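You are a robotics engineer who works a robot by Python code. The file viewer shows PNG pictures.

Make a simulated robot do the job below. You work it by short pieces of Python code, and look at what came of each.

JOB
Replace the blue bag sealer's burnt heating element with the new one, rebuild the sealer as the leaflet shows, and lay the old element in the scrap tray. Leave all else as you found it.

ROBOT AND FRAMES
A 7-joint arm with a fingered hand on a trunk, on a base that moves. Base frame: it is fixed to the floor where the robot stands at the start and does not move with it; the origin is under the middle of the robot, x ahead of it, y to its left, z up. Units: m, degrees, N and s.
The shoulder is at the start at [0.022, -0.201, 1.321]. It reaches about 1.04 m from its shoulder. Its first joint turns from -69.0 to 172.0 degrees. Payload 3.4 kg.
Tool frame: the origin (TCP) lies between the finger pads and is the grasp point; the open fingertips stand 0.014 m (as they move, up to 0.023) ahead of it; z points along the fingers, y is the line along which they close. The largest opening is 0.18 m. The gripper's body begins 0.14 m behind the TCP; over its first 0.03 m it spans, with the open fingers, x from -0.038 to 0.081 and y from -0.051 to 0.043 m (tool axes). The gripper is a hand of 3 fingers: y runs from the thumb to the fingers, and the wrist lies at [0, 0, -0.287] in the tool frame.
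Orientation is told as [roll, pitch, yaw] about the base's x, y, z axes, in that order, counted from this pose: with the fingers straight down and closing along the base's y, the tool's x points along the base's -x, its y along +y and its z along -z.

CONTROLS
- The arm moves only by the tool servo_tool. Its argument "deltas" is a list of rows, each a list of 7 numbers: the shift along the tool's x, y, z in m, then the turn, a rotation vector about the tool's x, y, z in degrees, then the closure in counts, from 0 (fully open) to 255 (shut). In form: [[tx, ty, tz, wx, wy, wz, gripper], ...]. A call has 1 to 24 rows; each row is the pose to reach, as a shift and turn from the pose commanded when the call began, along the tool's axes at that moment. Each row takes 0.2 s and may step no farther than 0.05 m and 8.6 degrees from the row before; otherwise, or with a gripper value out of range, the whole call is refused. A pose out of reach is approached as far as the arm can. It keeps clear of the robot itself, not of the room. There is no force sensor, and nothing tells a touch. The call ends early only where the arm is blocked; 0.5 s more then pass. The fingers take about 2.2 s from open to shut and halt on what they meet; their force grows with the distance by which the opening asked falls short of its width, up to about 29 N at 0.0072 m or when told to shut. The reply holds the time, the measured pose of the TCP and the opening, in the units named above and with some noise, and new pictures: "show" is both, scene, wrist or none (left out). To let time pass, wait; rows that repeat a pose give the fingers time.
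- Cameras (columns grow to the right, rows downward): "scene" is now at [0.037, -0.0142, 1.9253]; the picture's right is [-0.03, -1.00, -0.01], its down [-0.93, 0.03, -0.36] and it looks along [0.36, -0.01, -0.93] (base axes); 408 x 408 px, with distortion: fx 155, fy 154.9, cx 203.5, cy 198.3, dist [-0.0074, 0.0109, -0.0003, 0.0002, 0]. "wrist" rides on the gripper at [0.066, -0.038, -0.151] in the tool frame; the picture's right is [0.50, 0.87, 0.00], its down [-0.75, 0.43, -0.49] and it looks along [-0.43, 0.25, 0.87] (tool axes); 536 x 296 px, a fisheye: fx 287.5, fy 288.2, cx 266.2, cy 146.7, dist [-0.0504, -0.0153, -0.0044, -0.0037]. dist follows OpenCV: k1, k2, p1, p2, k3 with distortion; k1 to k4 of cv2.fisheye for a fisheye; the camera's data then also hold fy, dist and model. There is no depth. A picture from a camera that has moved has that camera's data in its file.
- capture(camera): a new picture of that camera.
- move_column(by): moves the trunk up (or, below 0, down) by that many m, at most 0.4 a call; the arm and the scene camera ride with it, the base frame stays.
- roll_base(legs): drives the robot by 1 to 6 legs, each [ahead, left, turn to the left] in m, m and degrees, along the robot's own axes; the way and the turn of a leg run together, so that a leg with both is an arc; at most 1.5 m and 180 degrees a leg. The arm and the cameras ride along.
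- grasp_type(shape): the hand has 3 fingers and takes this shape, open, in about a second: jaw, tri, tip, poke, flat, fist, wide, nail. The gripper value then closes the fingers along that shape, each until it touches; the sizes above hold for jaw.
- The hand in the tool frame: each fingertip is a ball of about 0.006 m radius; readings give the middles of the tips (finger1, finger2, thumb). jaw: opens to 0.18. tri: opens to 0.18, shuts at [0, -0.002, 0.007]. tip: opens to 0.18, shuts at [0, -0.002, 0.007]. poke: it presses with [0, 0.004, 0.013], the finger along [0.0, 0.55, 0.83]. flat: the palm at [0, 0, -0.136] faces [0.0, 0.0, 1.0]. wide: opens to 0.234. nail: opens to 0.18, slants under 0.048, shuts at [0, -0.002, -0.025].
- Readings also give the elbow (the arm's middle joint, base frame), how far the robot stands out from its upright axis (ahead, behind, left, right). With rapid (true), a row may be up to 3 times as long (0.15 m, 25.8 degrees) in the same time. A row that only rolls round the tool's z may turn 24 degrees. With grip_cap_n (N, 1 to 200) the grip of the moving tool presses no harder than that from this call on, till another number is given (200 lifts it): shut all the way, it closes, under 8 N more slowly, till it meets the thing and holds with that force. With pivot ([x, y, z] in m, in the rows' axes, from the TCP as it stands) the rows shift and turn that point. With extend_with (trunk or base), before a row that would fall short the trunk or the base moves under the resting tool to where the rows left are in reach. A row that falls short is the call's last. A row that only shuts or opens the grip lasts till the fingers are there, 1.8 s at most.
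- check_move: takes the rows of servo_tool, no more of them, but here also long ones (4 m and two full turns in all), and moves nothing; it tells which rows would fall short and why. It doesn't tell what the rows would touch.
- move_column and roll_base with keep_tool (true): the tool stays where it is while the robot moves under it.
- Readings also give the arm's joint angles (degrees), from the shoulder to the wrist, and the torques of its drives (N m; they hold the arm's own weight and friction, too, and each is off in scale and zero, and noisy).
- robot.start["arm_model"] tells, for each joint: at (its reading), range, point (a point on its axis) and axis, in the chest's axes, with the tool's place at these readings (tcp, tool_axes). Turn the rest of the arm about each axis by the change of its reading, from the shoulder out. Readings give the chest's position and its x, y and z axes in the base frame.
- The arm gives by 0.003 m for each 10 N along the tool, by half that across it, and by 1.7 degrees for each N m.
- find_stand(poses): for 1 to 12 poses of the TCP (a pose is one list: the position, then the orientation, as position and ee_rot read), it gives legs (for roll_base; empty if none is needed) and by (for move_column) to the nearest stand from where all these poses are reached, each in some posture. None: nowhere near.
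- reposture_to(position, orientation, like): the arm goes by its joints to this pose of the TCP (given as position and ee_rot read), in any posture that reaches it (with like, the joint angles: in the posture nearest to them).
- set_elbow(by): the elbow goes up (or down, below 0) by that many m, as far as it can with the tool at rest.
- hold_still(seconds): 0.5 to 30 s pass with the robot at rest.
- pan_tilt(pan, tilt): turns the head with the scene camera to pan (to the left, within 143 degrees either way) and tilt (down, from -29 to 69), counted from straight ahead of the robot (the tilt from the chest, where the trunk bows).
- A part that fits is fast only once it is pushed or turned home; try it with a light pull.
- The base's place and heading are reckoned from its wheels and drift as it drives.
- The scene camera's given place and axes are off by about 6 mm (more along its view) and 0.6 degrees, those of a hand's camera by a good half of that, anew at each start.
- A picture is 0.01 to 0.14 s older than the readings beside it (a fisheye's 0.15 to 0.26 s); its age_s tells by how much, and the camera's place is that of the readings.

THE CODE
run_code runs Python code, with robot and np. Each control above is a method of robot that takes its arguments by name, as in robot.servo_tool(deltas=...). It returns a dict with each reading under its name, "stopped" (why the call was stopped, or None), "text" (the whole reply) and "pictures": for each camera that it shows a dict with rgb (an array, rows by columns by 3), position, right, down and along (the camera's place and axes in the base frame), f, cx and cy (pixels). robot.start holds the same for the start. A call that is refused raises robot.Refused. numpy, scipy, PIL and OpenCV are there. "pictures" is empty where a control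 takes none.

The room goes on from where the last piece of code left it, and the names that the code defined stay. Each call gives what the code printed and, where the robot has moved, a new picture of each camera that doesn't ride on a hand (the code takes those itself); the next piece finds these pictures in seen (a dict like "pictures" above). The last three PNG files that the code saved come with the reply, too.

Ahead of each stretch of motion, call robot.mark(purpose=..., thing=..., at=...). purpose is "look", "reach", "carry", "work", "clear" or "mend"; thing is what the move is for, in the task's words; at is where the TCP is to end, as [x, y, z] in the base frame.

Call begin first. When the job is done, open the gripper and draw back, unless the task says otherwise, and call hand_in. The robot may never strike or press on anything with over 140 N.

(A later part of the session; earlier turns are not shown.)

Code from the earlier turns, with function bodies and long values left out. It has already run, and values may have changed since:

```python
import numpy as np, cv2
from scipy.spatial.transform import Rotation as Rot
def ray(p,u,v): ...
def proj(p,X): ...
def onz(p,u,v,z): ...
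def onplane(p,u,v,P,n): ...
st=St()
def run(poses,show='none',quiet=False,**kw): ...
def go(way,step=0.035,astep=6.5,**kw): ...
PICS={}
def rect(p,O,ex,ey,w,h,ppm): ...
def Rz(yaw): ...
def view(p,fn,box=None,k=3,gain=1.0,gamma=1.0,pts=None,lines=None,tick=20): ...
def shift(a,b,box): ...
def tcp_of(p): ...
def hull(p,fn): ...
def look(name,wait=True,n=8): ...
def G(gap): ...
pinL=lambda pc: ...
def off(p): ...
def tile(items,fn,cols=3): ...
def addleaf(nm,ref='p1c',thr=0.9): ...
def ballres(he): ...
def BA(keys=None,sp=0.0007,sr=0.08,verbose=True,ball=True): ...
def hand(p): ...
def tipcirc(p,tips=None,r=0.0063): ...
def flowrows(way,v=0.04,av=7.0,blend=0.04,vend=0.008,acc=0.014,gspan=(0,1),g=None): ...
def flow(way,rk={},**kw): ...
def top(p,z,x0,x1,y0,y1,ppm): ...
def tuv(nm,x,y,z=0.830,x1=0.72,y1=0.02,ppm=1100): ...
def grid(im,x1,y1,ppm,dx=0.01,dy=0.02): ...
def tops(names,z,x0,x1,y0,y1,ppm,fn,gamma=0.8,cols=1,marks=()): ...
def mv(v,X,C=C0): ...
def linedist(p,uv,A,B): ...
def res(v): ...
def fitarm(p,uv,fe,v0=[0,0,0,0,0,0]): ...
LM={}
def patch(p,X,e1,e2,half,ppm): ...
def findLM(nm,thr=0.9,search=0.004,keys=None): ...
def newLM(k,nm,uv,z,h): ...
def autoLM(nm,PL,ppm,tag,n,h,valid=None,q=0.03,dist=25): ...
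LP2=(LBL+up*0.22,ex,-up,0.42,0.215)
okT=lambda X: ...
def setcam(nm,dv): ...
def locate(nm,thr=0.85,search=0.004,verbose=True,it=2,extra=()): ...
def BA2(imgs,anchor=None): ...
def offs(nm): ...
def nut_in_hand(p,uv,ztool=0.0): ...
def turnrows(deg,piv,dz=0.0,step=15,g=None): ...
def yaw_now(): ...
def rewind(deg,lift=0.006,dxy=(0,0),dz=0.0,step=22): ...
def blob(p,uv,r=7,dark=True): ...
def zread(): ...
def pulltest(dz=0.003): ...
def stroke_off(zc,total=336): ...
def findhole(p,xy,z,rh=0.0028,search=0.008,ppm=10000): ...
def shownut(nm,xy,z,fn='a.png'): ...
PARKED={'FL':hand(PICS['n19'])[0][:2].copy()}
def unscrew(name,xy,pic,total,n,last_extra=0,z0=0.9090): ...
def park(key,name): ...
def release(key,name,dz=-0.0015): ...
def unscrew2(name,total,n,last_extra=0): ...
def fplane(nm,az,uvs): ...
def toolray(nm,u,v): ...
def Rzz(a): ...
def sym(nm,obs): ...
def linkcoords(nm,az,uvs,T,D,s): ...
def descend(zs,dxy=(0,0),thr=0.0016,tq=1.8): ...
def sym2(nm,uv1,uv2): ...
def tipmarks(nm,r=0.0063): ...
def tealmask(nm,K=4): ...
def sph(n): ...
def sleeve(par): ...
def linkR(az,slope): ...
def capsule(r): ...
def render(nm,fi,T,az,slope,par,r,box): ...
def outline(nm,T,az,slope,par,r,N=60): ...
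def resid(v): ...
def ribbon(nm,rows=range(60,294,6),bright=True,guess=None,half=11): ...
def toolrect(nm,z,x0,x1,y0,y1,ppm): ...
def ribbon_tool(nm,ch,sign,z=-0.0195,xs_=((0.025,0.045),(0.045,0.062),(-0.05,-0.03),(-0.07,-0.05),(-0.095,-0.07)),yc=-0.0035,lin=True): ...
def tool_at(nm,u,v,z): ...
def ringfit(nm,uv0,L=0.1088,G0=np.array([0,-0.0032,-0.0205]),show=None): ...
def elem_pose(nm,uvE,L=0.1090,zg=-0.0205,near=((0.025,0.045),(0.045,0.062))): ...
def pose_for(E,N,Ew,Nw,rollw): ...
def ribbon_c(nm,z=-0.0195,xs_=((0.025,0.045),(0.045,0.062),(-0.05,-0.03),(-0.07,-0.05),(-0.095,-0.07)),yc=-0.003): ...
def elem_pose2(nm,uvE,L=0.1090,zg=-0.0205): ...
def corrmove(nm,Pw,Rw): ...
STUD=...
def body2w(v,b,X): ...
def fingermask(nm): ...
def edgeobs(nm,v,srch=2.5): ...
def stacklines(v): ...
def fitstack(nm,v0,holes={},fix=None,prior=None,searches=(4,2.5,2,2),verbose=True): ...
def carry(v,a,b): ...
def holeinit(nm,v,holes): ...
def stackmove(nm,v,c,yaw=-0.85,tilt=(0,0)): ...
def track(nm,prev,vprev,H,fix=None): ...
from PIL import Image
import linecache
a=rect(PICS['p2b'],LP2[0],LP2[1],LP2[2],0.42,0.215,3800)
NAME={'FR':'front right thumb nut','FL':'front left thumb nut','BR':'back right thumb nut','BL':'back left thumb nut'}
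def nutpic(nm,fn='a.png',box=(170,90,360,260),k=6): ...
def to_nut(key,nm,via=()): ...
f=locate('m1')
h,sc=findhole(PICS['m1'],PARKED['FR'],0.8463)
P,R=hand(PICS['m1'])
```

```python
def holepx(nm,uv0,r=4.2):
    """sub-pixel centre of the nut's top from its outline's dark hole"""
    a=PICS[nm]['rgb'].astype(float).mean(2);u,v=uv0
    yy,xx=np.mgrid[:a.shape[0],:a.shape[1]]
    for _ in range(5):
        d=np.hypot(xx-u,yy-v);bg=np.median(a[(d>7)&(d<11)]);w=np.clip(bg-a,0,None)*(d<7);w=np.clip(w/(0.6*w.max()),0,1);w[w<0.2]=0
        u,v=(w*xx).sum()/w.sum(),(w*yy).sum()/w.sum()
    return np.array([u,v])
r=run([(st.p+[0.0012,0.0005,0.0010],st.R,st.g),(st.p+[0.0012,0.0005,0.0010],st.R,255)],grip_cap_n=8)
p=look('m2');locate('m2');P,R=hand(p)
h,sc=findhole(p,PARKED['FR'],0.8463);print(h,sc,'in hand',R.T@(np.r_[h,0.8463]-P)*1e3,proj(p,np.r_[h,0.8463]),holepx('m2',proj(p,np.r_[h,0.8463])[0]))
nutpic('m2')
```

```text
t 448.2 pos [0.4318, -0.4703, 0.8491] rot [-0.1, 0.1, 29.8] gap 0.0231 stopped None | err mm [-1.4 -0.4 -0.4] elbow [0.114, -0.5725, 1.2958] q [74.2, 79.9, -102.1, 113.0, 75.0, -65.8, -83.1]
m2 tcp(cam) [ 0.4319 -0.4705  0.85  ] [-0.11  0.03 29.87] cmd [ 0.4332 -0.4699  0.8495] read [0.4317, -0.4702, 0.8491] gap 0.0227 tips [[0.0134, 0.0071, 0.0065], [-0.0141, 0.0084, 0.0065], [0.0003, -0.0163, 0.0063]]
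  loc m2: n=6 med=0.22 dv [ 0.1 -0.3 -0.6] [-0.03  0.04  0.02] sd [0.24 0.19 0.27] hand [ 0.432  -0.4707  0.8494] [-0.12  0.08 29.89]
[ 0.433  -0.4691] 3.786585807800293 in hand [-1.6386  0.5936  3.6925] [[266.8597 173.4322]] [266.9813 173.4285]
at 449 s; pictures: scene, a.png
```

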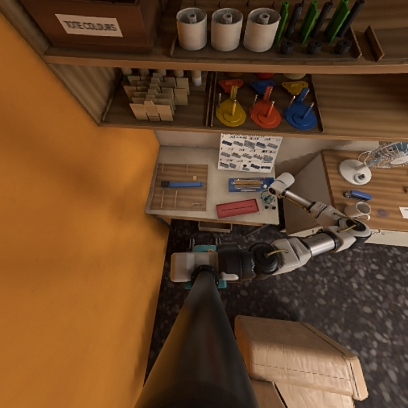

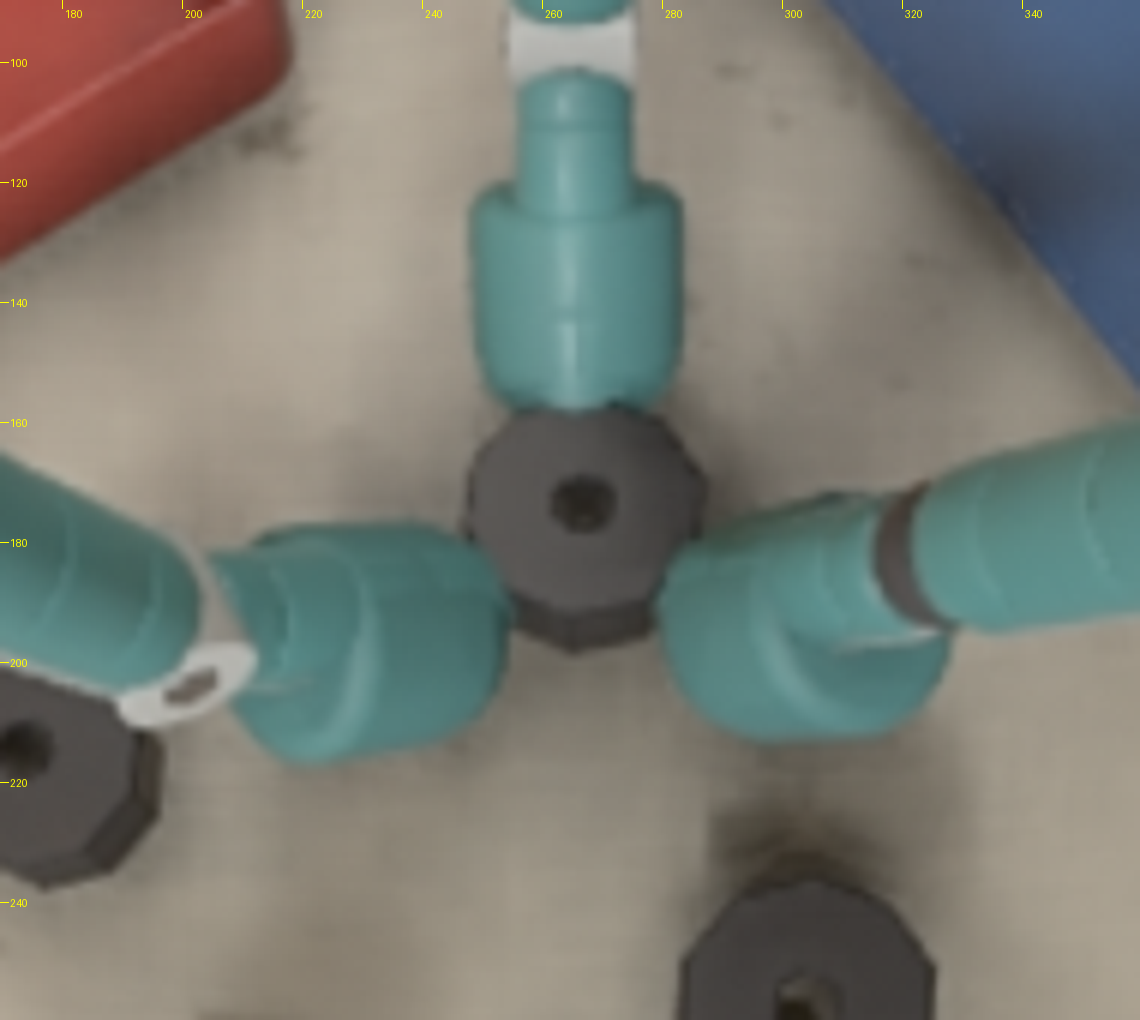

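```python
def inhand_table(nm,key):
    p=PICS[nm];P,R=hand(p);h,sc=findhole(p,PARKED[key],0.8463);uv=holepx(nm,proj(p,np.r_[h,0.8463])[0]);X=onz(p,*uv,0.8463);t=R.T@(X-P)
    print('  nut in hand mm',np.round(t*1e3,2),'px',np.round(uv,2));return t,uv
NH,UV=inhand_table('m2','FR')
def carry_nut(key,yaw,nm,NH,off=(0.0008,0.0003,0)):
    s=STUD[key];top=np.r_[s,0.9213];Pw=top-Rz(yaw)@NH+off
    robot.mark(purpose='carry',thing=NAME[key],at=[s[0],s[1],0.912])
    flow([([st.p[0],st.p[1],0.90],Rz(32)),([st.p[0]+0.01,st.p[1]+0.01,0.95],Rz(45)),([Pw[0],Pw[1],0.95],Rz(yaw-4)),(Pw,Rz(yaw))],vend=0.003,acc=0.009,av=8.3,blend=0.025)
    look(nm);locate(nm);return nutnow(nm,key,NH)
def nutnow(nm,key,NH):
    p=PICS[nm];P,R=hand(p);uv=holepx(nm,proj(p,P+R@NH)[0]);t=nut_in_hand(p,uv,NH[2]);X=P+R@t;B=X+R[:,2]*0.0158
    print('  px',np.round(uv,2),'in hand',np.round(t*1e3,2),'top',X,'bottom - stud mm',np.round((B[:2]-STUD[key])*1e3,2),'bottom z',round(B[2],4));return t,STUD[key]-B[:2]
t,d=carry_nut('FR',110,'m3',NH)
view('m3','a.png',k=3,gamma=0.8,pts=[np.r_[s,z] for s in STUD.values() for z in (0.890,0.9025)]);nutpic('m3','b.png')
```

```text
nut in hand mm [-1.45  0.39  3.11] px [266.99 173.42]
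t 452.1 pos [0.514, -0.3973, 0.9265] rot [-0.2, 0.0, 109.9] gap 0.0226 stopped None | err mm [-1.6  2.9  2.1] elbow [0.1886, -0.5503, 1.2993] q [83.3, 69.0, -97.9, 109.8, 82.1, -77.2, -158.0]
m3 tcp(cam) [ 0.5142 -0.3999  0.9251] [ -0.27   0.02 109.9 ] cmd [ 0.5156 -0.4002  0.9244] read [0.514, -0.3973, 0.9265] gap 0.0227 tips [[0.0133, 0.0075, 0.0069], [-0.0141, 0.0084, 0.0065], [0.0003, -0.0163, 0.0063]]
  loc m3: n=6 med=0.29 dv [-0.4  0.7  0.8] [-0.03 -0.01  0.01] sd [0.43 0.37 0.42] hand [ 0.5139 -0.3992  0.9259] [ -0.27   0.05 109.91]
  px [266.42 172.94] in hand [-1.57  0.86  3.11] top [ 0.5125 -0.398   0.9228] bottom - stud mm [-1.3   1.29] bottom z 0.907
at 453 s; pictures: scene, a.png, b.png
```

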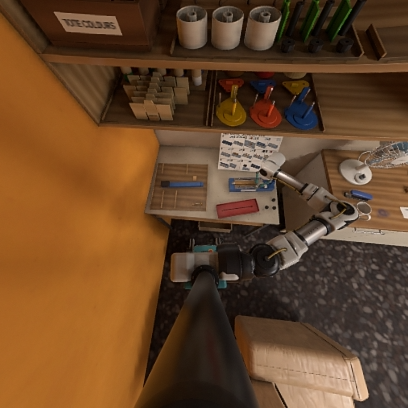

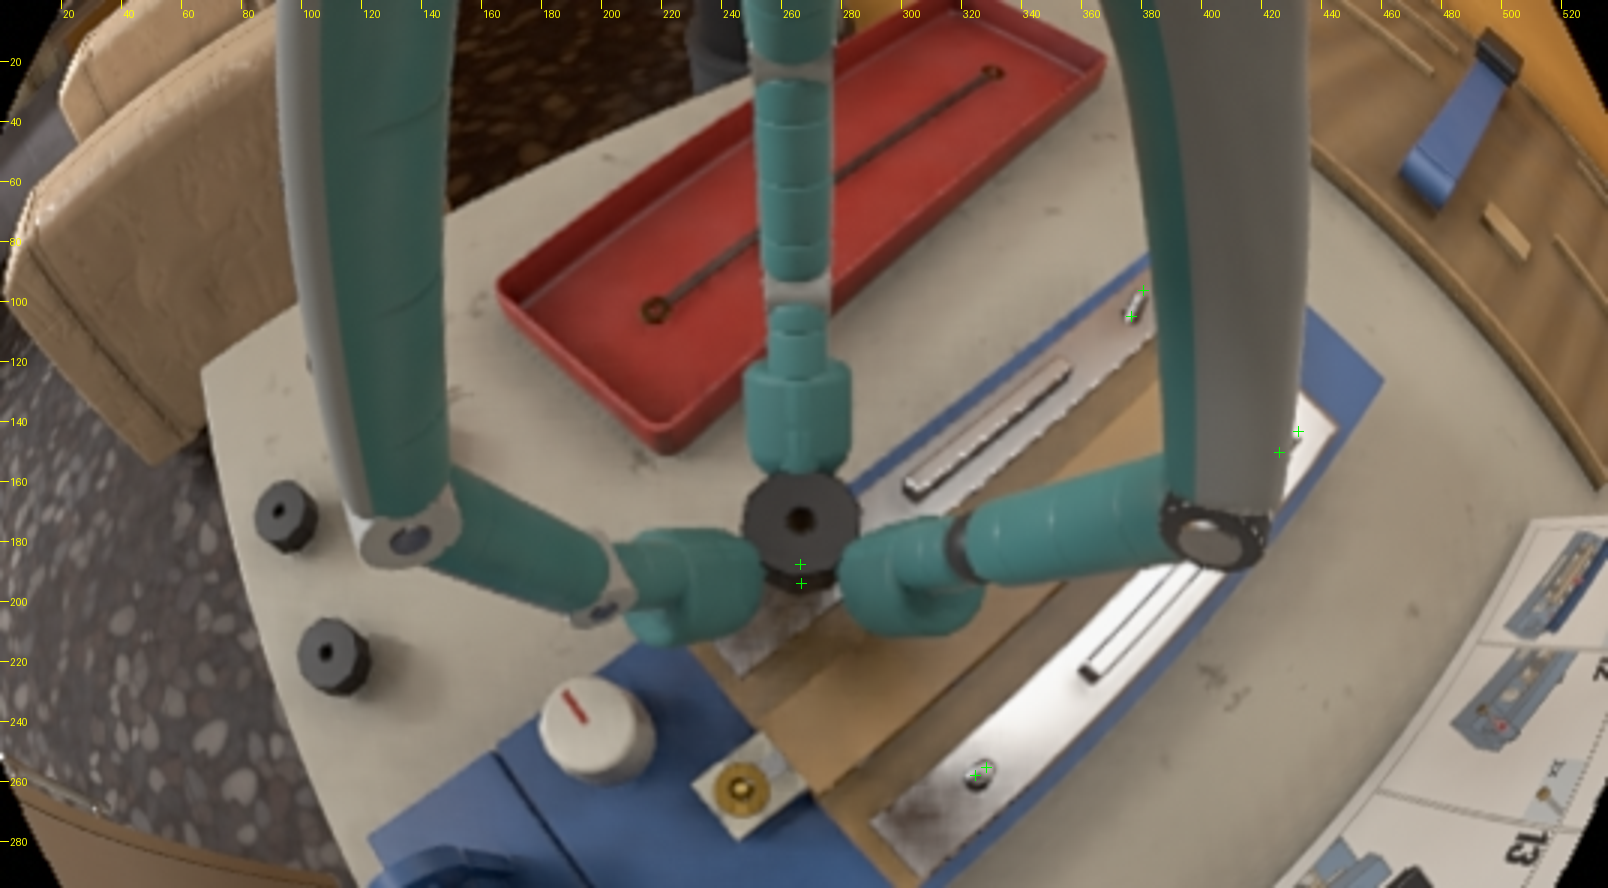

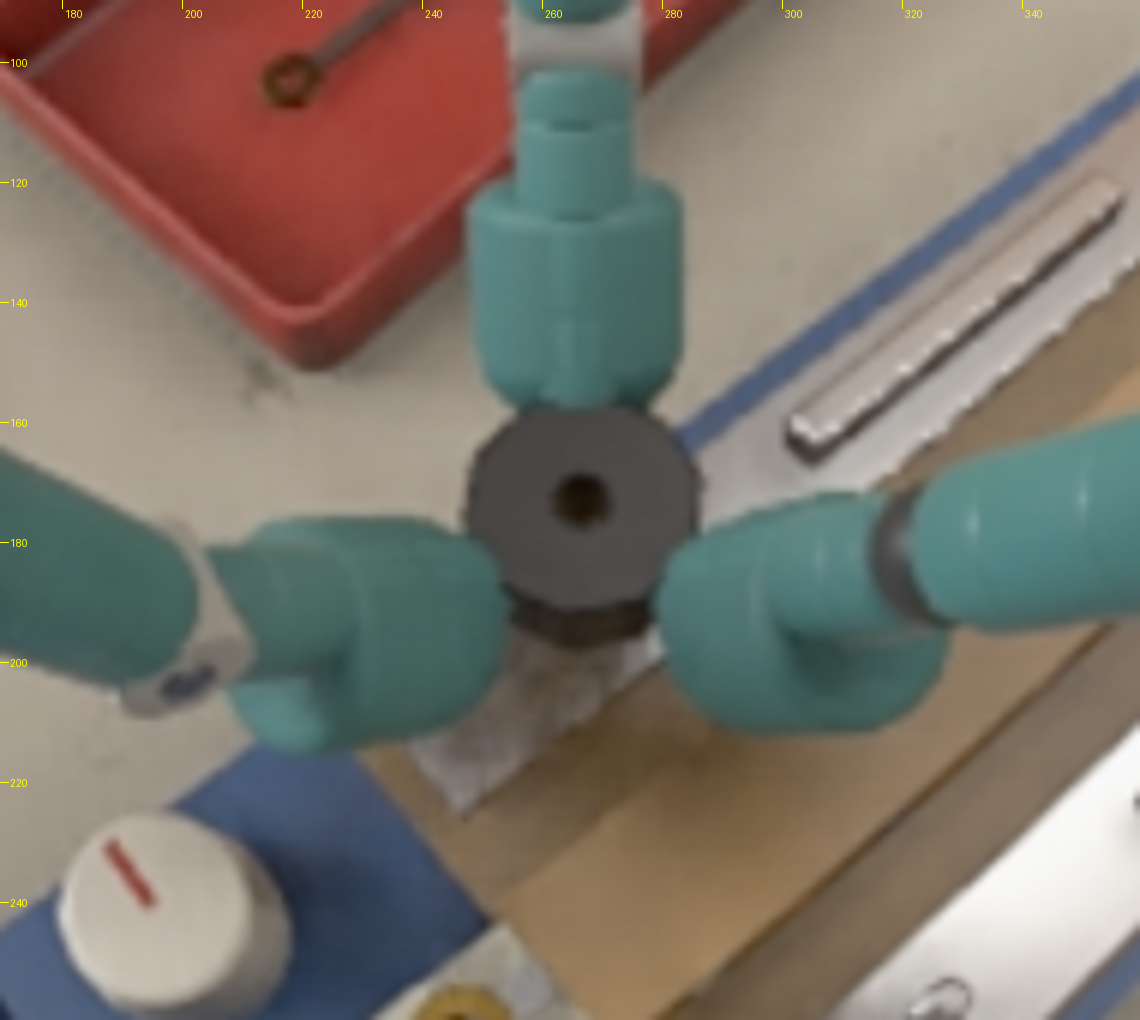

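```python
NH=t
r=run([(st.p+[d[0],d[1],-0.001],st.R,255),(st.p+[d[0],d[1],-0.003],st.R,255)],quiet=True)
print(r['position'],r['joint torques'])
r=descend([0.9185,0.9155,0.9125])
look('m4');locate('m4');t,d=nutnow('m4','FR',NH);nutpic('m4')
```

```text
[0.5162, -0.3996, 0.9234] [15.9, 1.46, 9.57, -0.72, -0.92, 0.07, -0.05]
  cmd z 0.9185 read 0.9204 err 1.9 tq [15.88, 1.76, 9.93, -0.69] tips z [0.0069, 0.0065, 0.0063]
  cmd z 0.9155 read 0.9196 err 4.1 tq [14.33, 1.37, 9.06, -0.84] tips z [0.0075, 0.0065, 0.0063]
  cmd z 0.9125 read 0.9195 err 7.0 tq [12.77, 0.98, 7.77, -0.71] tips z [0.0075, 0.0062, 0.0063]
m4 tcp(cam) [ 0.5167 -0.4009  0.9173] [ -0.42   0.03 109.81] cmd [ 0.5169 -0.4015  0.9125] read [0.517, -0.4005, 0.9193] gap 0.0232 tips [[0.0126, 0.0083, 0.0075], [-0.0144, 0.0084, 0.0062], [0.0003, -0.0163, 0.0063]]
  loc m4: n=4 med=0.22 dv [-0.8 -0.8  0.5] [-0.05  0.03  0.05] sd [0.43 0.37 0.42] hand [ 0.5159 -0.4017  0.9178] [ -0.37   0.07 109.86]
  px [266.02 173.  ] in hand [-1.42  1.06  3.11] top [ 0.5145 -0.4007  0.9147] bottom - stud mm [ 0.68 -1.4 ] bottom z 0.8989
at 455 s; pictures: scene, a.png
```

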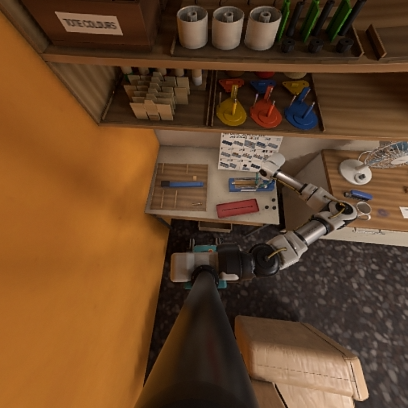

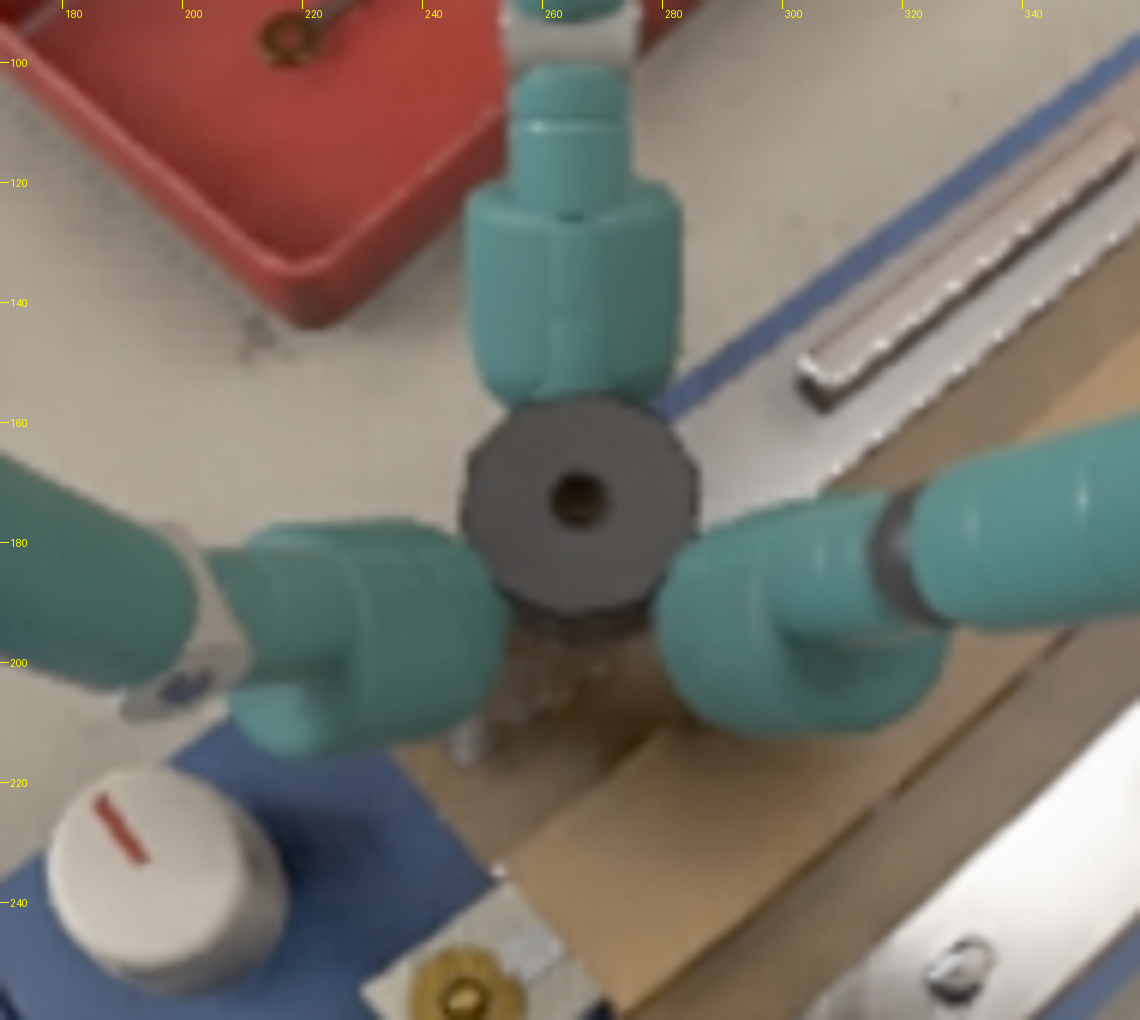

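```python
p0=st.p.copy()
r=run([(p0+[-0.0003,0.0004,0.004],st.R,255),(p0+[-0.0008,0.0011,0.0045],st.R,255),(p0+[-0.0008,0.0011,0.003],st.R,255)],quiet=True)
print(r['position'],r['joint torques'])
look('m5');locate('m5');t,d=nutnow('m5','FR',NH);tile([(n,(230,140,300,210),8,dict(gamma=0.6)) for n in ('m2','m3','m4','m5')],'a.png',2)
```

```text
[0.5138, -0.4, 0.9171] [15.89, 2.01, 9.75, -0.87, -0.92, -0.01, -0.02]
m5 tcp(cam) [ 0.5139 -0.4007  0.9152] [ -0.19   0.08 109.87] cmd [ 0.5161 -0.4004  0.9155] read [0.5141, -0.4, 0.9169] gap 0.0239 tips [[0.0135, 0.0078, 0.0068], [-0.0149, 0.0075, 0.0062], [0.0003, -0.0163, 0.0063]]
  loc m5: n=4 med=0.26 dv [0.6 0.2 0.9] [ 0.01 -0.02  0.01] sd [0.44 0.37 0.41] hand [ 0.5145 -0.4005  0.9161] [ -0.21   0.08 109.89]
  px [266.17 173.37] in hand [-1.25  0.85  3.11] top [ 0.5133 -0.3996  0.913 ] bottom - stud mm [-0.55 -0.28] bottom z 0.8972
at 457 s; pictures: scene, a.png
```

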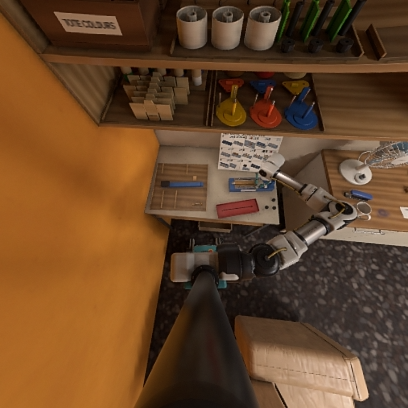

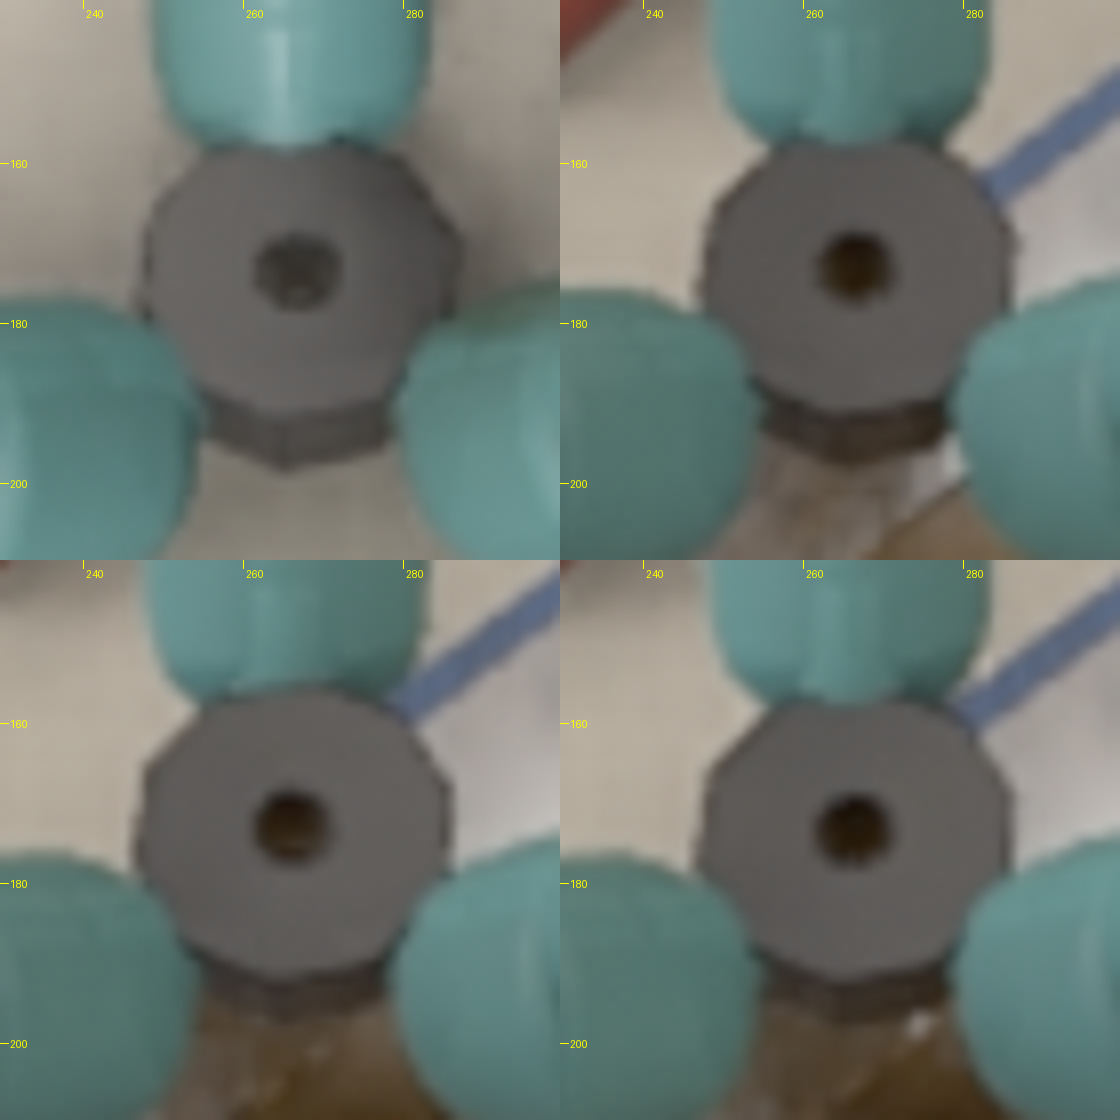

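```python
r=descend([0.9130,0.9110,0.9095,0.9080],dxy=(0.0003,0.0002),tq=0.9,thr=0.0006)
look('m6');locate('m6');t,d=nutnow('m6','FR',NH);print(st.last['joint torques']);tile([(n,(220,130,310,220),8,dict(gamma=0.6)) for n in ('m5','m6')],'a.png',2)
```

```text
cmd z 0.9130 read 0.9147 err 1.7 tq [15.83, 1.72, 9.74, -0.6] tips z [0.0068, 0.0062, 0.0063]
  cmd z 0.9110 read 0.9131 err 2.1 tq [15.98, 2.32, 9.48, -1.07] tips z [0.0068, 0.0062, 0.0063]
  cmd z 0.9095 read 0.9110 err 1.5 tq [16.06, 2.65, 10.04, -0.68] tips z [0.0065, 0.0073, 0.0063]
  cmd z 0.9080 read 0.9107 err 2.7 tq [15.82, 3.1, 8.94, -1.54] tips z [0.0065, 0.0073, 0.0063]
m6 tcp(cam) [ 0.5161 -0.4007  0.9123] [ -0.27   0.03 109.98] cmd [ 0.5164 -0.4002  0.908 ] read [0.5157, -0.3999, 0.9107] gap 0.0232 tips [[0.0117, 0.0081, 0.0065], [-0.0146, 0.0087, 0.0073], [0.0003, -0.0163, 0.0063]]
  loc m6: n=4 med=0.53 dv [-0.3  0.5 -1.5] [-0.06  0.02 -0.04] sd [0.47 0.38 0.41] hand [ 0.5158 -0.4002  0.9108] [ -0.23   0.08 109.94]
  px [266.43 171.83] in hand [-2.23  1.24  3.11] top [ 0.5139 -0.3985  0.9077] bottom - stud mm [0.04 0.79] bottom z 0.8919
[15.24, 2.05, 9.19, -1.09, -1.1, 0.13, 0.03]
at 460 s; pictures: scene, a.png
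```

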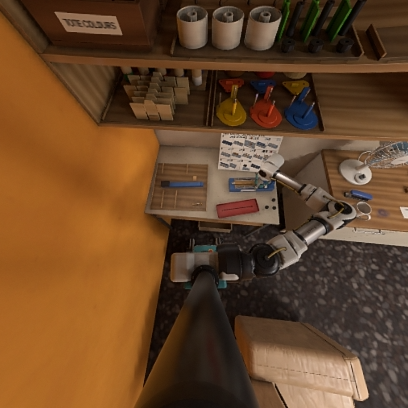

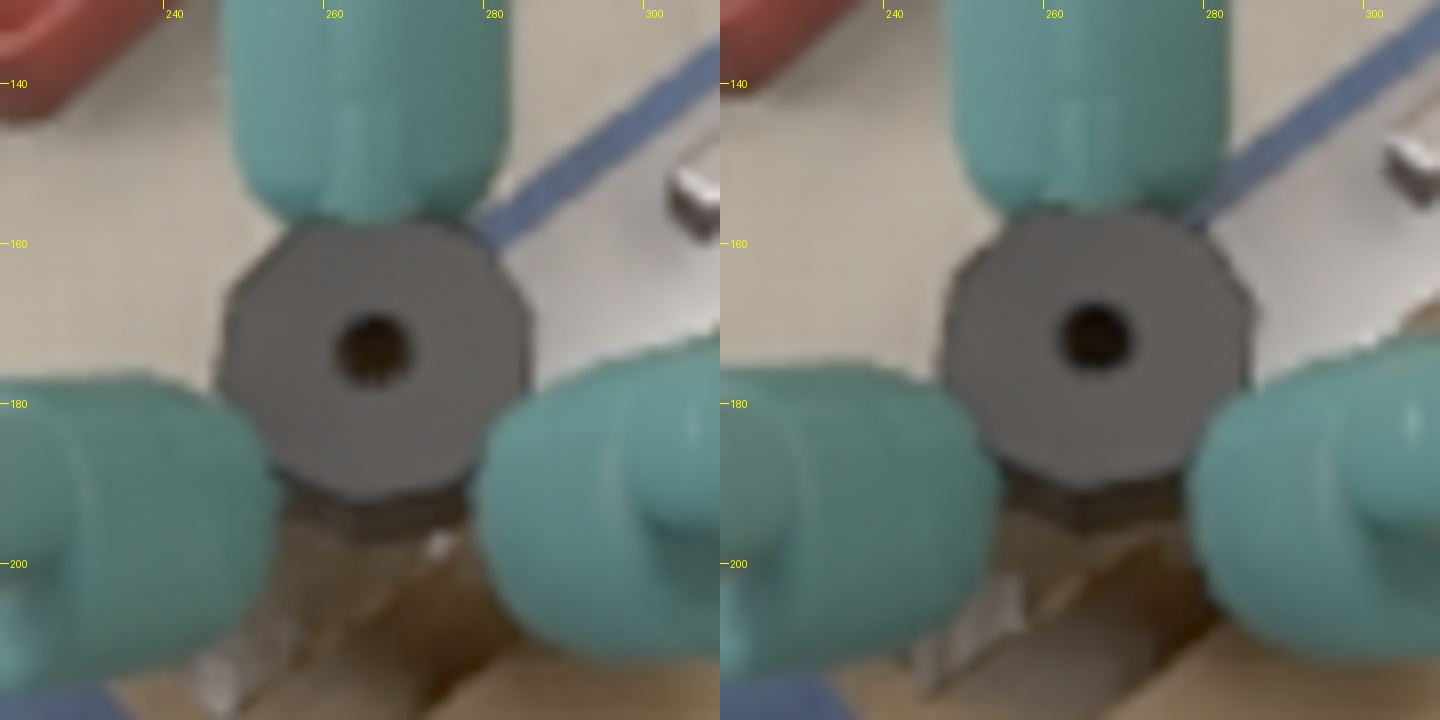

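```python
robot.mark(purpose='work',thing=NAME['FR'],at=[0.5139,-0.3993,0.910])
piv=np.array([-0.0013,0.0008,0])
def cw(total,piv=np.zeros(3),dz=0.0,step=21,ramp=(5,15)):
    c=st.p+st.R@piv;n=int(np.ceil((total-ramp[-1])/step));an=list(ramp)+list(np.linspace(ramp[-1],total,n+1)[1:]);out=[]
    for a in an:
        R=Rot.from_euler('z',-a,degrees=True).as_matrix()@st.R;out.append((c-R@piv+[0,0,dz*a/total],R,255))
    return out
try:
    r=run(cw(319,piv,dz=0.0))
except robot.Refused as e:
    print('refused',e)
print(r['joint torques'],r['fingertips'])
look('m7');locate('m7');t,d=nutnow('m7','FR',NH);tile([(n,(220,130,310,220),8,dict(gamma=0.6)) for n in ('m6','m7')],'a.png',2)
```

```text
t 464.0 pos [0.5168, -0.3981, 0.9107] rot [0.1, 0.0, 150.8] gap 0.0238 stopped None | err mm [0.1 1.1 2.7] elbow [0.1894, -0.5463, 1.2764] q [75.0, 68.2, -90.0, 108.2, 79.7, -78.5, 160.4]
[14.33, 3.66, 8.86, -0.52, -0.7, -0.08, 0.02] [[0.0117, 0.0081, 0.0065], [-0.0151, 0.0087, 0.0069], [0.0003, -0.0163, 0.0063]]
m7 tcp(cam) [ 0.5165 -0.3993  0.91  ] [ -0.02  -0.03 150.67] cmd [ 0.5167 -0.3992  0.908 ] read [0.5168, -0.3981, 0.9107] gap 0.0238 tips [[0.0117, 0.0081, 0.0065], [-0.0151, 0.0087, 0.0069], [0.0003, -0.0163, 0.0063]]
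  loc m7: n=11 med=0.23 dv [-1.5 -0.7 -0.8] [-0.03  0.02  0.02] sd [0.32 0.35 0.4 ] hand [ 0.515  -0.4     0.9092] [  0.01  -0.03 150.69]
  px [266.86 172.02] in hand [-2.25  0.92  3.11] top [ 0.5125 -0.3997  0.9061] bottom - stud mm [-1.36 -0.38] bottom z 0.8903
at 464 s; pictures: scene, a.png
```

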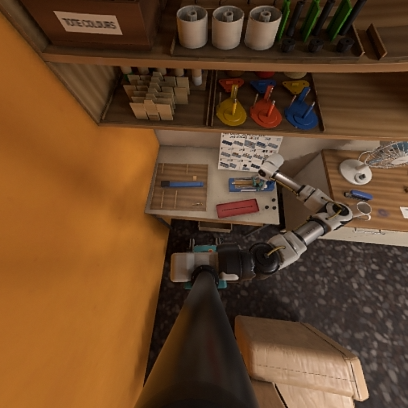

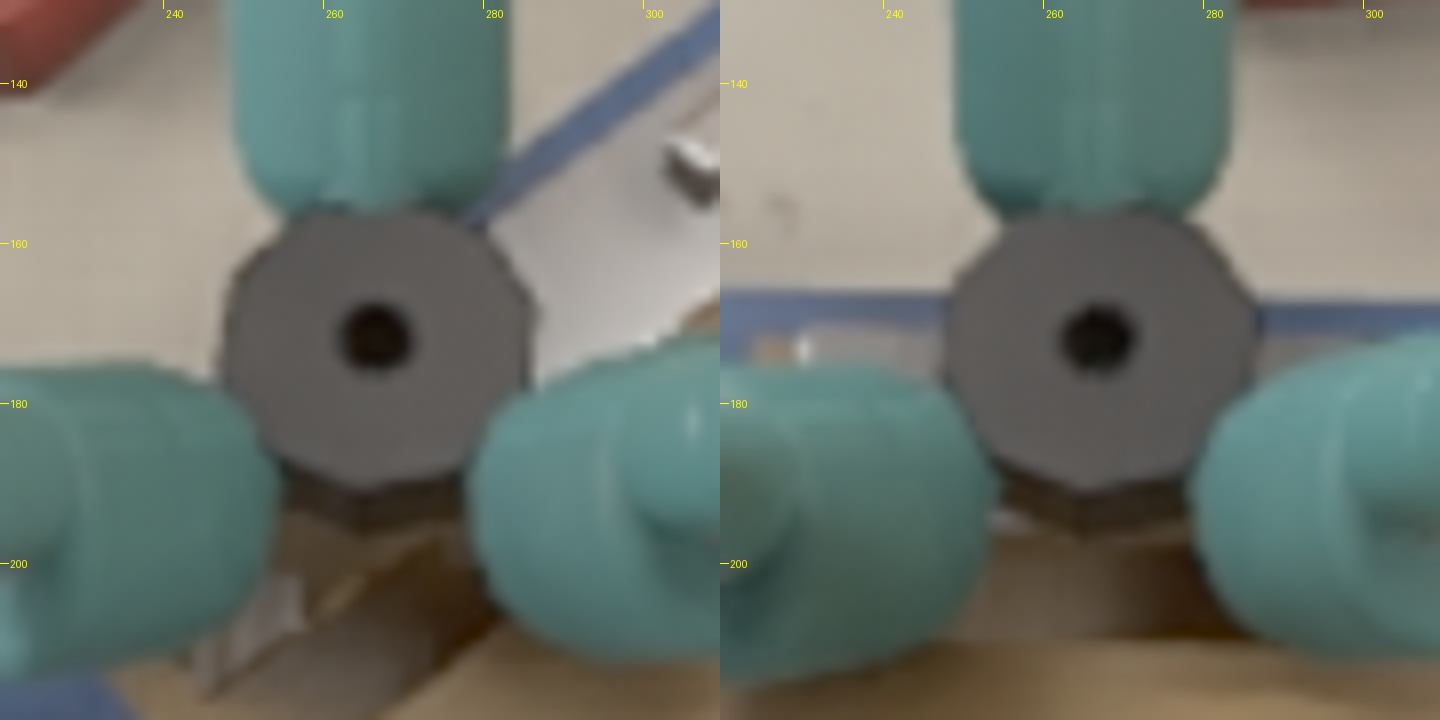

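```python
def nutz(nm,key):
    """height of the nut's top, taking it to be on the stud's axis"""
    p=PICS[nm];P,R=hand(p);uv=holepx(nm,proj(p,np.r_[STUD[key],0.9075])[0]);dd=ray(p,*uv);c=p['position']
    s=(STUD[key]-c[:2])@dd[:2]/(dd[:2]@dd[:2]);X=c+s*dd
    print(f'  {nm}: px',np.round(uv,2),'nut top z',round(X[2],4),'side miss mm',np.round((X[:2]-STUD[key])*1e3,2),'hand-stud mm',np.round((P[:2]-STUD[key])*1e3,1),'hand z',round(P[2],4));return X[2]
def stroke_on(c,back,total=None,cap=8,dz=-0.0005):
    total=back if total is None else total
    run([(st.p+[0,0,0.0005],st.R,G(0.031))],quiet=True)
    run(rewind(back,dxy=np.array(c[:2])-st.p[:2],dz=c[2]-st.p[2]),quiet=True)
    go([(None,None,255)],grip_cap_n=cap,quiet=True);print('  grip',st.last['fingertips'],st.last['joint torques'])
    r=run(cw(total,dz=dz));print('  end ',r['fingertips'],r['joint torques']);return r
nutz('m7','FR')
cFR=np.array([0.5153,-0.3991,0.9095])
for nm in ('m8','m9'):
    r=stroke_on(cFR,265)
    look(nm,wait=False);locate(nm);nutz(nm,'FR')
    if r['stopped'] or abs(r['joint torques'][6])>0.15: break
tile([(n,(220,130,310,220),6,dict(gamma=0.6)) for n in ('m7','m8','m9') if n in PICS],'a.png',3)
```

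```text
m7: px [266.86 172.02] nut top z 0.909 side miss mm [ 0.01 -0.34] hand-stud mm [ 1.1 -0.7] hand z 0.9092
  grip [[0.0153, 0.0076, 0.0072], [-0.0138, 0.0075, 0.0072], [0.0003, -0.0161, 0.0053]] [15.8, 1.73, 9.68, 0.22, -0.6, 0.03, 0.05]
t 473.8 pos [0.5149, -0.3981, 0.9086] rot [-0.2, -0.1, 151.0] gap 0.0225 stopped None | err mm [-0.4  1.  -0.4] elbow [0.1873, -0.5466, 1.2791] q [75.1, 68.5, -90.3, 108.6, 79.7, -78.1, 160.3]
  end  [[0.0136, 0.0078, 0.0072], [-0.0147, 0.0083, 0.0069], [0.0001, -0.0158, 0.0068]] [17.0, 4.21, 11.14, -0.65, -1.15, 0.03, 0.07]
m8 tcp(cam) [ 0.5151 -0.4005  0.9092] [ -0.26  -0.06 150.93] cmd [ 0.5153 -0.3991  0.909 ] read [0.5149, -0.3981, 0.9086] gap 0.0225 tips [[0.0136, 0.0078, 0.0072], [-0.0147, 0.0083, 0.0069], [0.0001, -0.0158, 0.0068]]
locate: too few 1
  m8: px [266.35 173.28] nut top z 0.9072 side miss mm [-0.    0.01] hand-stud mm [1. 0.] hand z 0.9091
  grip [[0.0138, 0.0075, 0.0065], [-0.0136, 0.0077, 0.0064], [-0.0003, -0.0157, 0.0074]] [16.43, 2.45, 9.94, -0.11, -0.71, 0.15, -0.01]
t 483.3 pos [0.5162, -0.3985, 0.9102] rot [-0.1, 0.0, 151.0] gap 0.0227 stopped None | err mm [0.9 0.6 1.2] elbow [0.1861, -0.5467, 1.2801] q [74.3, 68.4, -89.6, 108.6, 79.3, -78.1, 160.3]
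  end  [[0.0138, 0.0075, 0.0065], [-0.0153, 0.0086, 0.0064], [-0.0003, -0.0157, 0.0074]] [15.61, 4.36, 8.92, 0.22, -0.55, -0.38, -0.02]
m9 tcp(cam) [ 0.5143 -0.3986  0.9081] [ -0.18   0.03 151.08] cmd [ 0.5153 -0.3991  0.909 ] read [0.5162, -0.3985, 0.9102] gap 0.0227 tips [[0.0138, 0.0075, 0.0065], [-0.0153, 0.0086, 0.0064], [-0.0003, -0.0157, 0.0074]]
  loc m9: n=13 med=0.26 dv [-0.2 -0.7  0.3] [-0.07  0.05 -0.06] sd [0.31 0.29 0.41] hand [ 0.5141 -0.3993  0.9085] [ -0.1    0.02 151.01]
  m9: px [266.41 173.98] nut top z 0.9074 side miss mm [-0.    0.07] hand-stud mm [0.2 0. ] hand z 0.9085
at 483 s; pictures: scene, a.png
```

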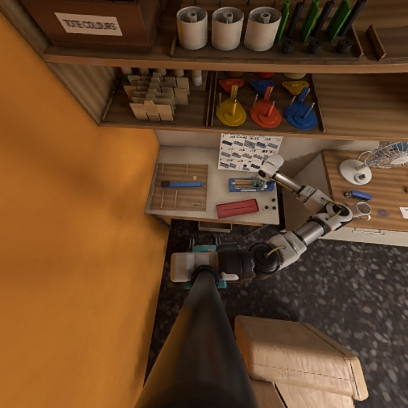

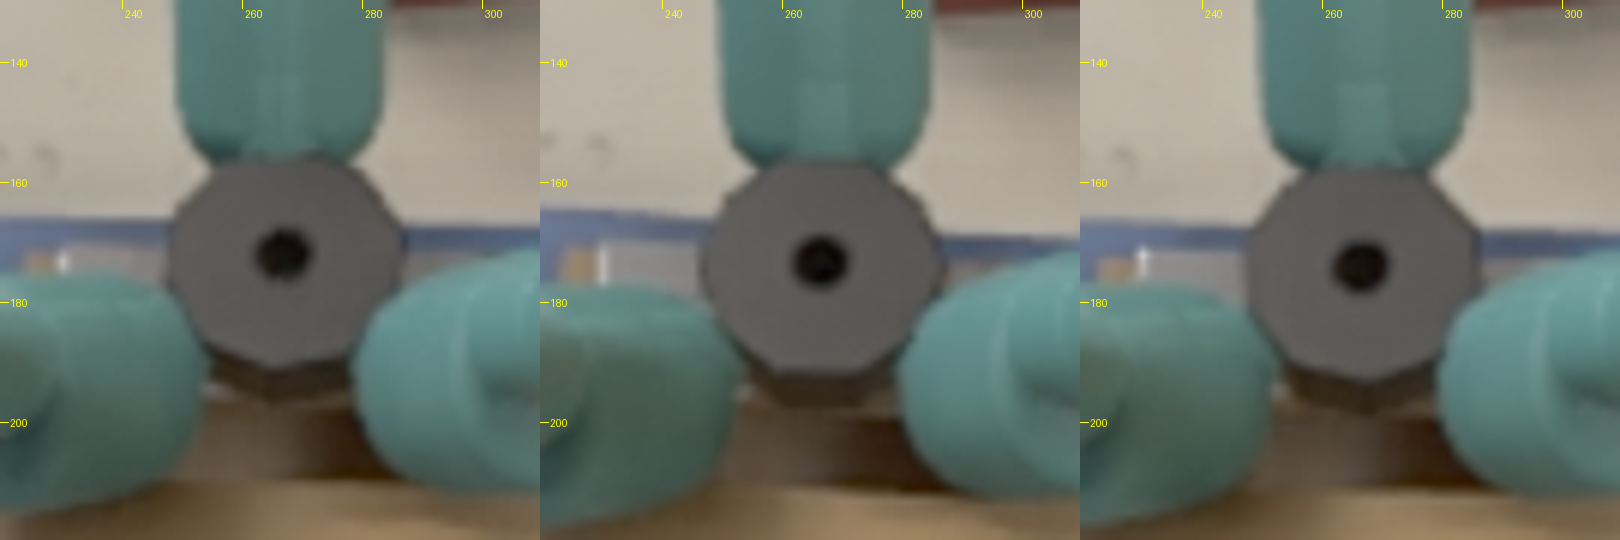

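```python
def nutang(nm,key=None,z=None,verbose=True):
    """angle of the ten-sided nut in the hand's frame (mod 36), from its outline"""
    p=PICS[nm];P,R=hand(p);uv=holepx(nm,(266,173.5));c=onplane(p,*uv,P+R[:,2]*0.002,R[:,2])
    th=np.radians(np.arange(0,360,2.));rs=np.arange(0.0095,0.0145,0.0001);out=[]
    a=p['rgb'].astype(np.float32)
    X=c+(np.cos(th)[:,None,None]*R[:,0]+np.sin(th)[:,None,None]*R[:,1])*rs[None,:,None]
    q=proj(p,X.reshape(-1,3)).reshape(len(th),len(rs),2).astype(np.float32);S=cv2.remap(a,q[...,0],q[...,1],cv2.INTER_CUBIC)
    teal=((S[...,1]-S[...,0])>18).any(1)&((S[...,1]-S[...,2])>-12).all(1)
    g=np.abs(np.diff(S,axis=1)).sum(2);r=np.array([(rs[1:]*(gi**4)).sum()/(gi**4).sum() for gi in g]);ok=~teal
    best=None
    for ph in np.arange(0,36,0.5):
        m=0.012*np.cos(np.radians(18))/np.cos(np.radians((np.degrees(th)-ph)%36-18))
        A=np.c_[np.ones_like(th),np.cos(th),np.sin(th),np.cos(2*th),np.sin(2*th)][ok];e=(r-m)[ok];e=e-A@np.linalg.lstsq(A,e,rcond=None)[0];cst=np.minimum(e**2,0.0004**2).mean()
        if best is None or cst<best[0]: best=(cst,ph)
    if verbose: print(f'  {nm}: facet angle {best[1]:.1f} (rms {np.sqrt(best[0])*1e3:.2f} mm, n={ok.sum()})')
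    return best[1]
for n in ('m5','m6','m7','m8','m9'): nutang(n)
def stroke_on(c,back,total=None,cap=8,dz=-0.0005,pic=None):
    total=back if total is None else total
    run([(st.p+[0,0,0.0005],st.R,G(0.031))],quiet=True)
    run(rewind(back,dxy=np.array(c[:2])-st.p[:2],dz=c[2]-st.p[2]),quiet=True)
    go([(None,None,255)],grip_cap_n=cap,quiet=True);print('  grip',st.last['fingertips'],st.last['joint torques'])
    if pic: look(pic,wait=False);nutang(pic)
    r=run(cw(total,dz=dz));print('  end ',r['fingertips'],r['joint torques']);return r
r=stroke_on(cFR,265,pic='m10a')
look('m10');locate('m10');nutz('m10','FR');nutang('m10');print(st.last['joint torques'])
tile([(n,(220,130,310,220),8,dict(gamma=0.6)) for n in ('m10a','m10')],'a.png',2)
```

```text
m5: facet angle 11.5 (rms 0.15 mm, n=105)
  m6: facet angle 13.0 (rms 0.17 mm, n=105)
  m7: facet angle 11.0 (rms 0.16 mm, n=104)
  m8: facet angle 27.0 (rms 0.21 mm, n=110)
  m9: facet angle 3.0 (rms 0.16 mm, n=108)
  grip [[0.014, 0.0085, 0.0062], [-0.0152, 0.0079, 0.0075], [0.0001, -0.0165, 0.0073]] [16.9, 2.84, 10.16, -0.04, -0.58, 0.03, -0.02]
m10a tcp(cam) [ 0.5136 -0.3995  0.9085] [ 0.04  0.22 55.78] cmd [ 0.5153 -0.3991  0.9095] read [0.5142, -0.3985, 0.9093] gap 0.0208 tips [[0.014, 0.0085, 0.0062], [-0.0152, 0.0079, 0.0075], [0.0001, -0.0165, 0.0073]]
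  m10a: facet angle 14.5 (rms 0.21 mm, n=109)
t 493.2 pos [0.5156, -0.3982, 0.9097] rot [0.0, -0.1, 151.0] gap 0.0221 stopped None | err mm [0.3 0.9 0.7] elbow [0.1853, -0.547, 1.2773] q [74.3, 68.4, -89.3, 108.6, 79.5, -78.5, 160.3]
  end  [[0.014, 0.0085, 0.0062], [-0.0151, 0.0092, 0.0076], [0.0001, -0.0165, 0.0073]] [16.48, 3.81, 10.72, 0.0, -0.89, 0.0, 0.06]
m10 tcp(cam) [ 0.5149 -0.3992  0.9089] [ -0.08  -0.07 151.25] cmd [ 0.5153 -0.3991  0.909 ] read [0.5157, -0.3983, 0.9096] gap 0.022 tips [[0.014, 0.0085, 0.0062], [-0.0142, 0.0079, 0.0073], [0.0001, -0.0165, 0.0073]]
  loc m10: n=11 med=0.30 dv [-0.9 -0.2 -0.8] [-0.03  0.01 -0.13] sd [0.35 0.35 0.43] hand [ 0.514  -0.3994  0.9081] [ -0.04  -0.06 151.12]
  m10: px [266.44 173.95] nut top z 0.9072 side miss mm [ 0.   -0.05] hand-stud mm [ 0.1 -0.1] hand z 0.9081
  m10: facet angle 11.0 (rms 0.18 mm, n=109)
[16.84, 3.81, 10.66, 0.38, -0.93, 0.11, 0.0]
at 494 s; pictures: scene, a.png
```

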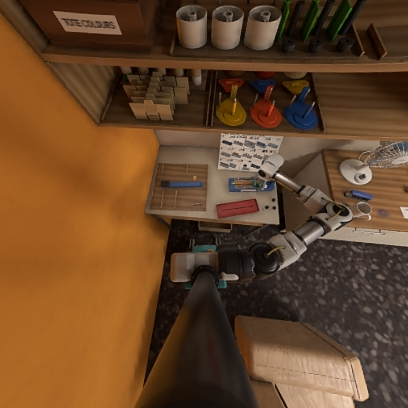

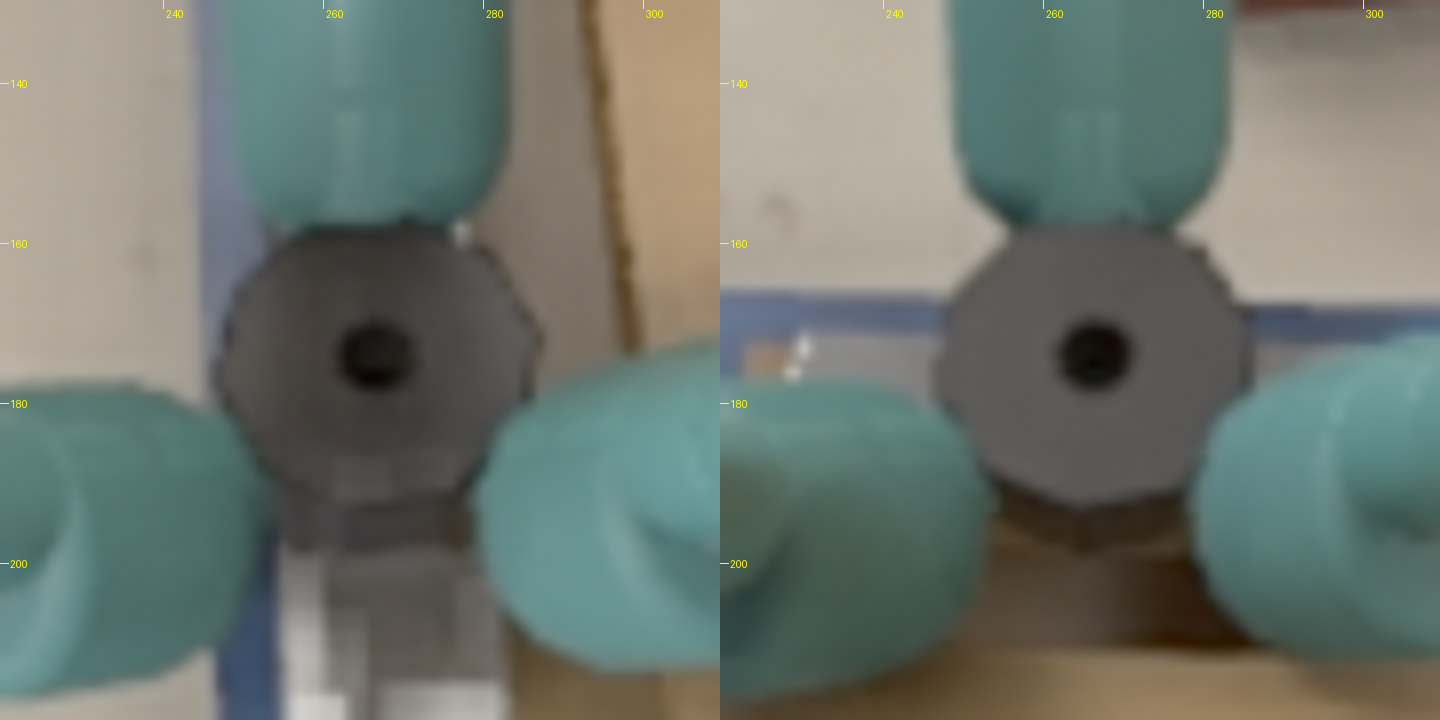

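```python
r=stroke_on(cFR,240,120,pic='m11a',dz=-0.0002)
look('m11');locate('m11');nutz('m11','FR');nutang('m11');print(st.last['joint torques'])
tile([(n,(220,130,310,220),8,dict(gamma=0.6)) for n in ('m11a','m11')],'a.png',2)
```

```text
grip [[0.0142, 0.0081, 0.0068], [-0.0141, 0.008, 0.0067], [0.0, -0.0158, 0.0062]] [16.93, 2.72, 10.38, -0.31, -0.89, 0.06, -0.02]
m11a tcp(cam) [ 0.5156 -0.3988  0.9089] [ 0.16  0.04 30.81] cmd [ 0.5153 -0.3991  0.9095] read [0.5144, -0.398, 0.9098] gap 0.0239 tips [[0.0142, 0.0081, 0.0068], [-0.0141, 0.008, 0.0067], [0.0, -0.0158, 0.0062]]
  m11a: facet angle 34.5 (rms 0.20 mm, n=106)
t 501.6 pos [0.5151, -0.398, 0.9098] rot [0.3, -0.4, -89.0] gap 0.0229 stopped None | err mm [-0.2  1.1  0.5] elbow [0.191, -0.5471, 1.2799] q [75.3, 68.4, -90.9, 109.0, 79.0, -77.8, 40.8]
  end  [[0.015, 0.0069, 0.0068], [-0.0119, 0.0096, 0.0072], [0.0, -0.0158, 0.0062]] [16.59, 3.89, 10.23, 0.5, -0.63, 0.35, 0.14]
m11 tcp(cam) [ 0.5142 -0.3997  0.9091] [  0.15  -0.31 -88.92] cmd [ 0.5153 -0.3991  0.9093] read [0.5162, -0.3982, 0.9109] gap 0.023 tips [[0.0126, 0.009, 0.0068], [-0.0129, 0.0102, 0.0076], [0.0, -0.0158, 0.0062]]
  loc m11: n=14 med=0.17 dv [0.4 0.  0.7] [ 0.04 -0.11 -0.02] sd [0.26 0.17 0.18] hand [ 0.5147 -0.3997  0.9098] [  0.26  -0.27 -88.94]
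  m11: px [266.85 176.89] nut top z 0.9064 side miss mm [0.17 0.11] hand-stud mm [ 0.8 -0.4] hand z 0.9098
  m11: facet angle 20.5 (rms 0.23 mm, n=101)
[17.1, 2.87, 9.99, 0.18, -0.47, 0.16, 0.14]
at 502 s; pictures: scene, a.png
```

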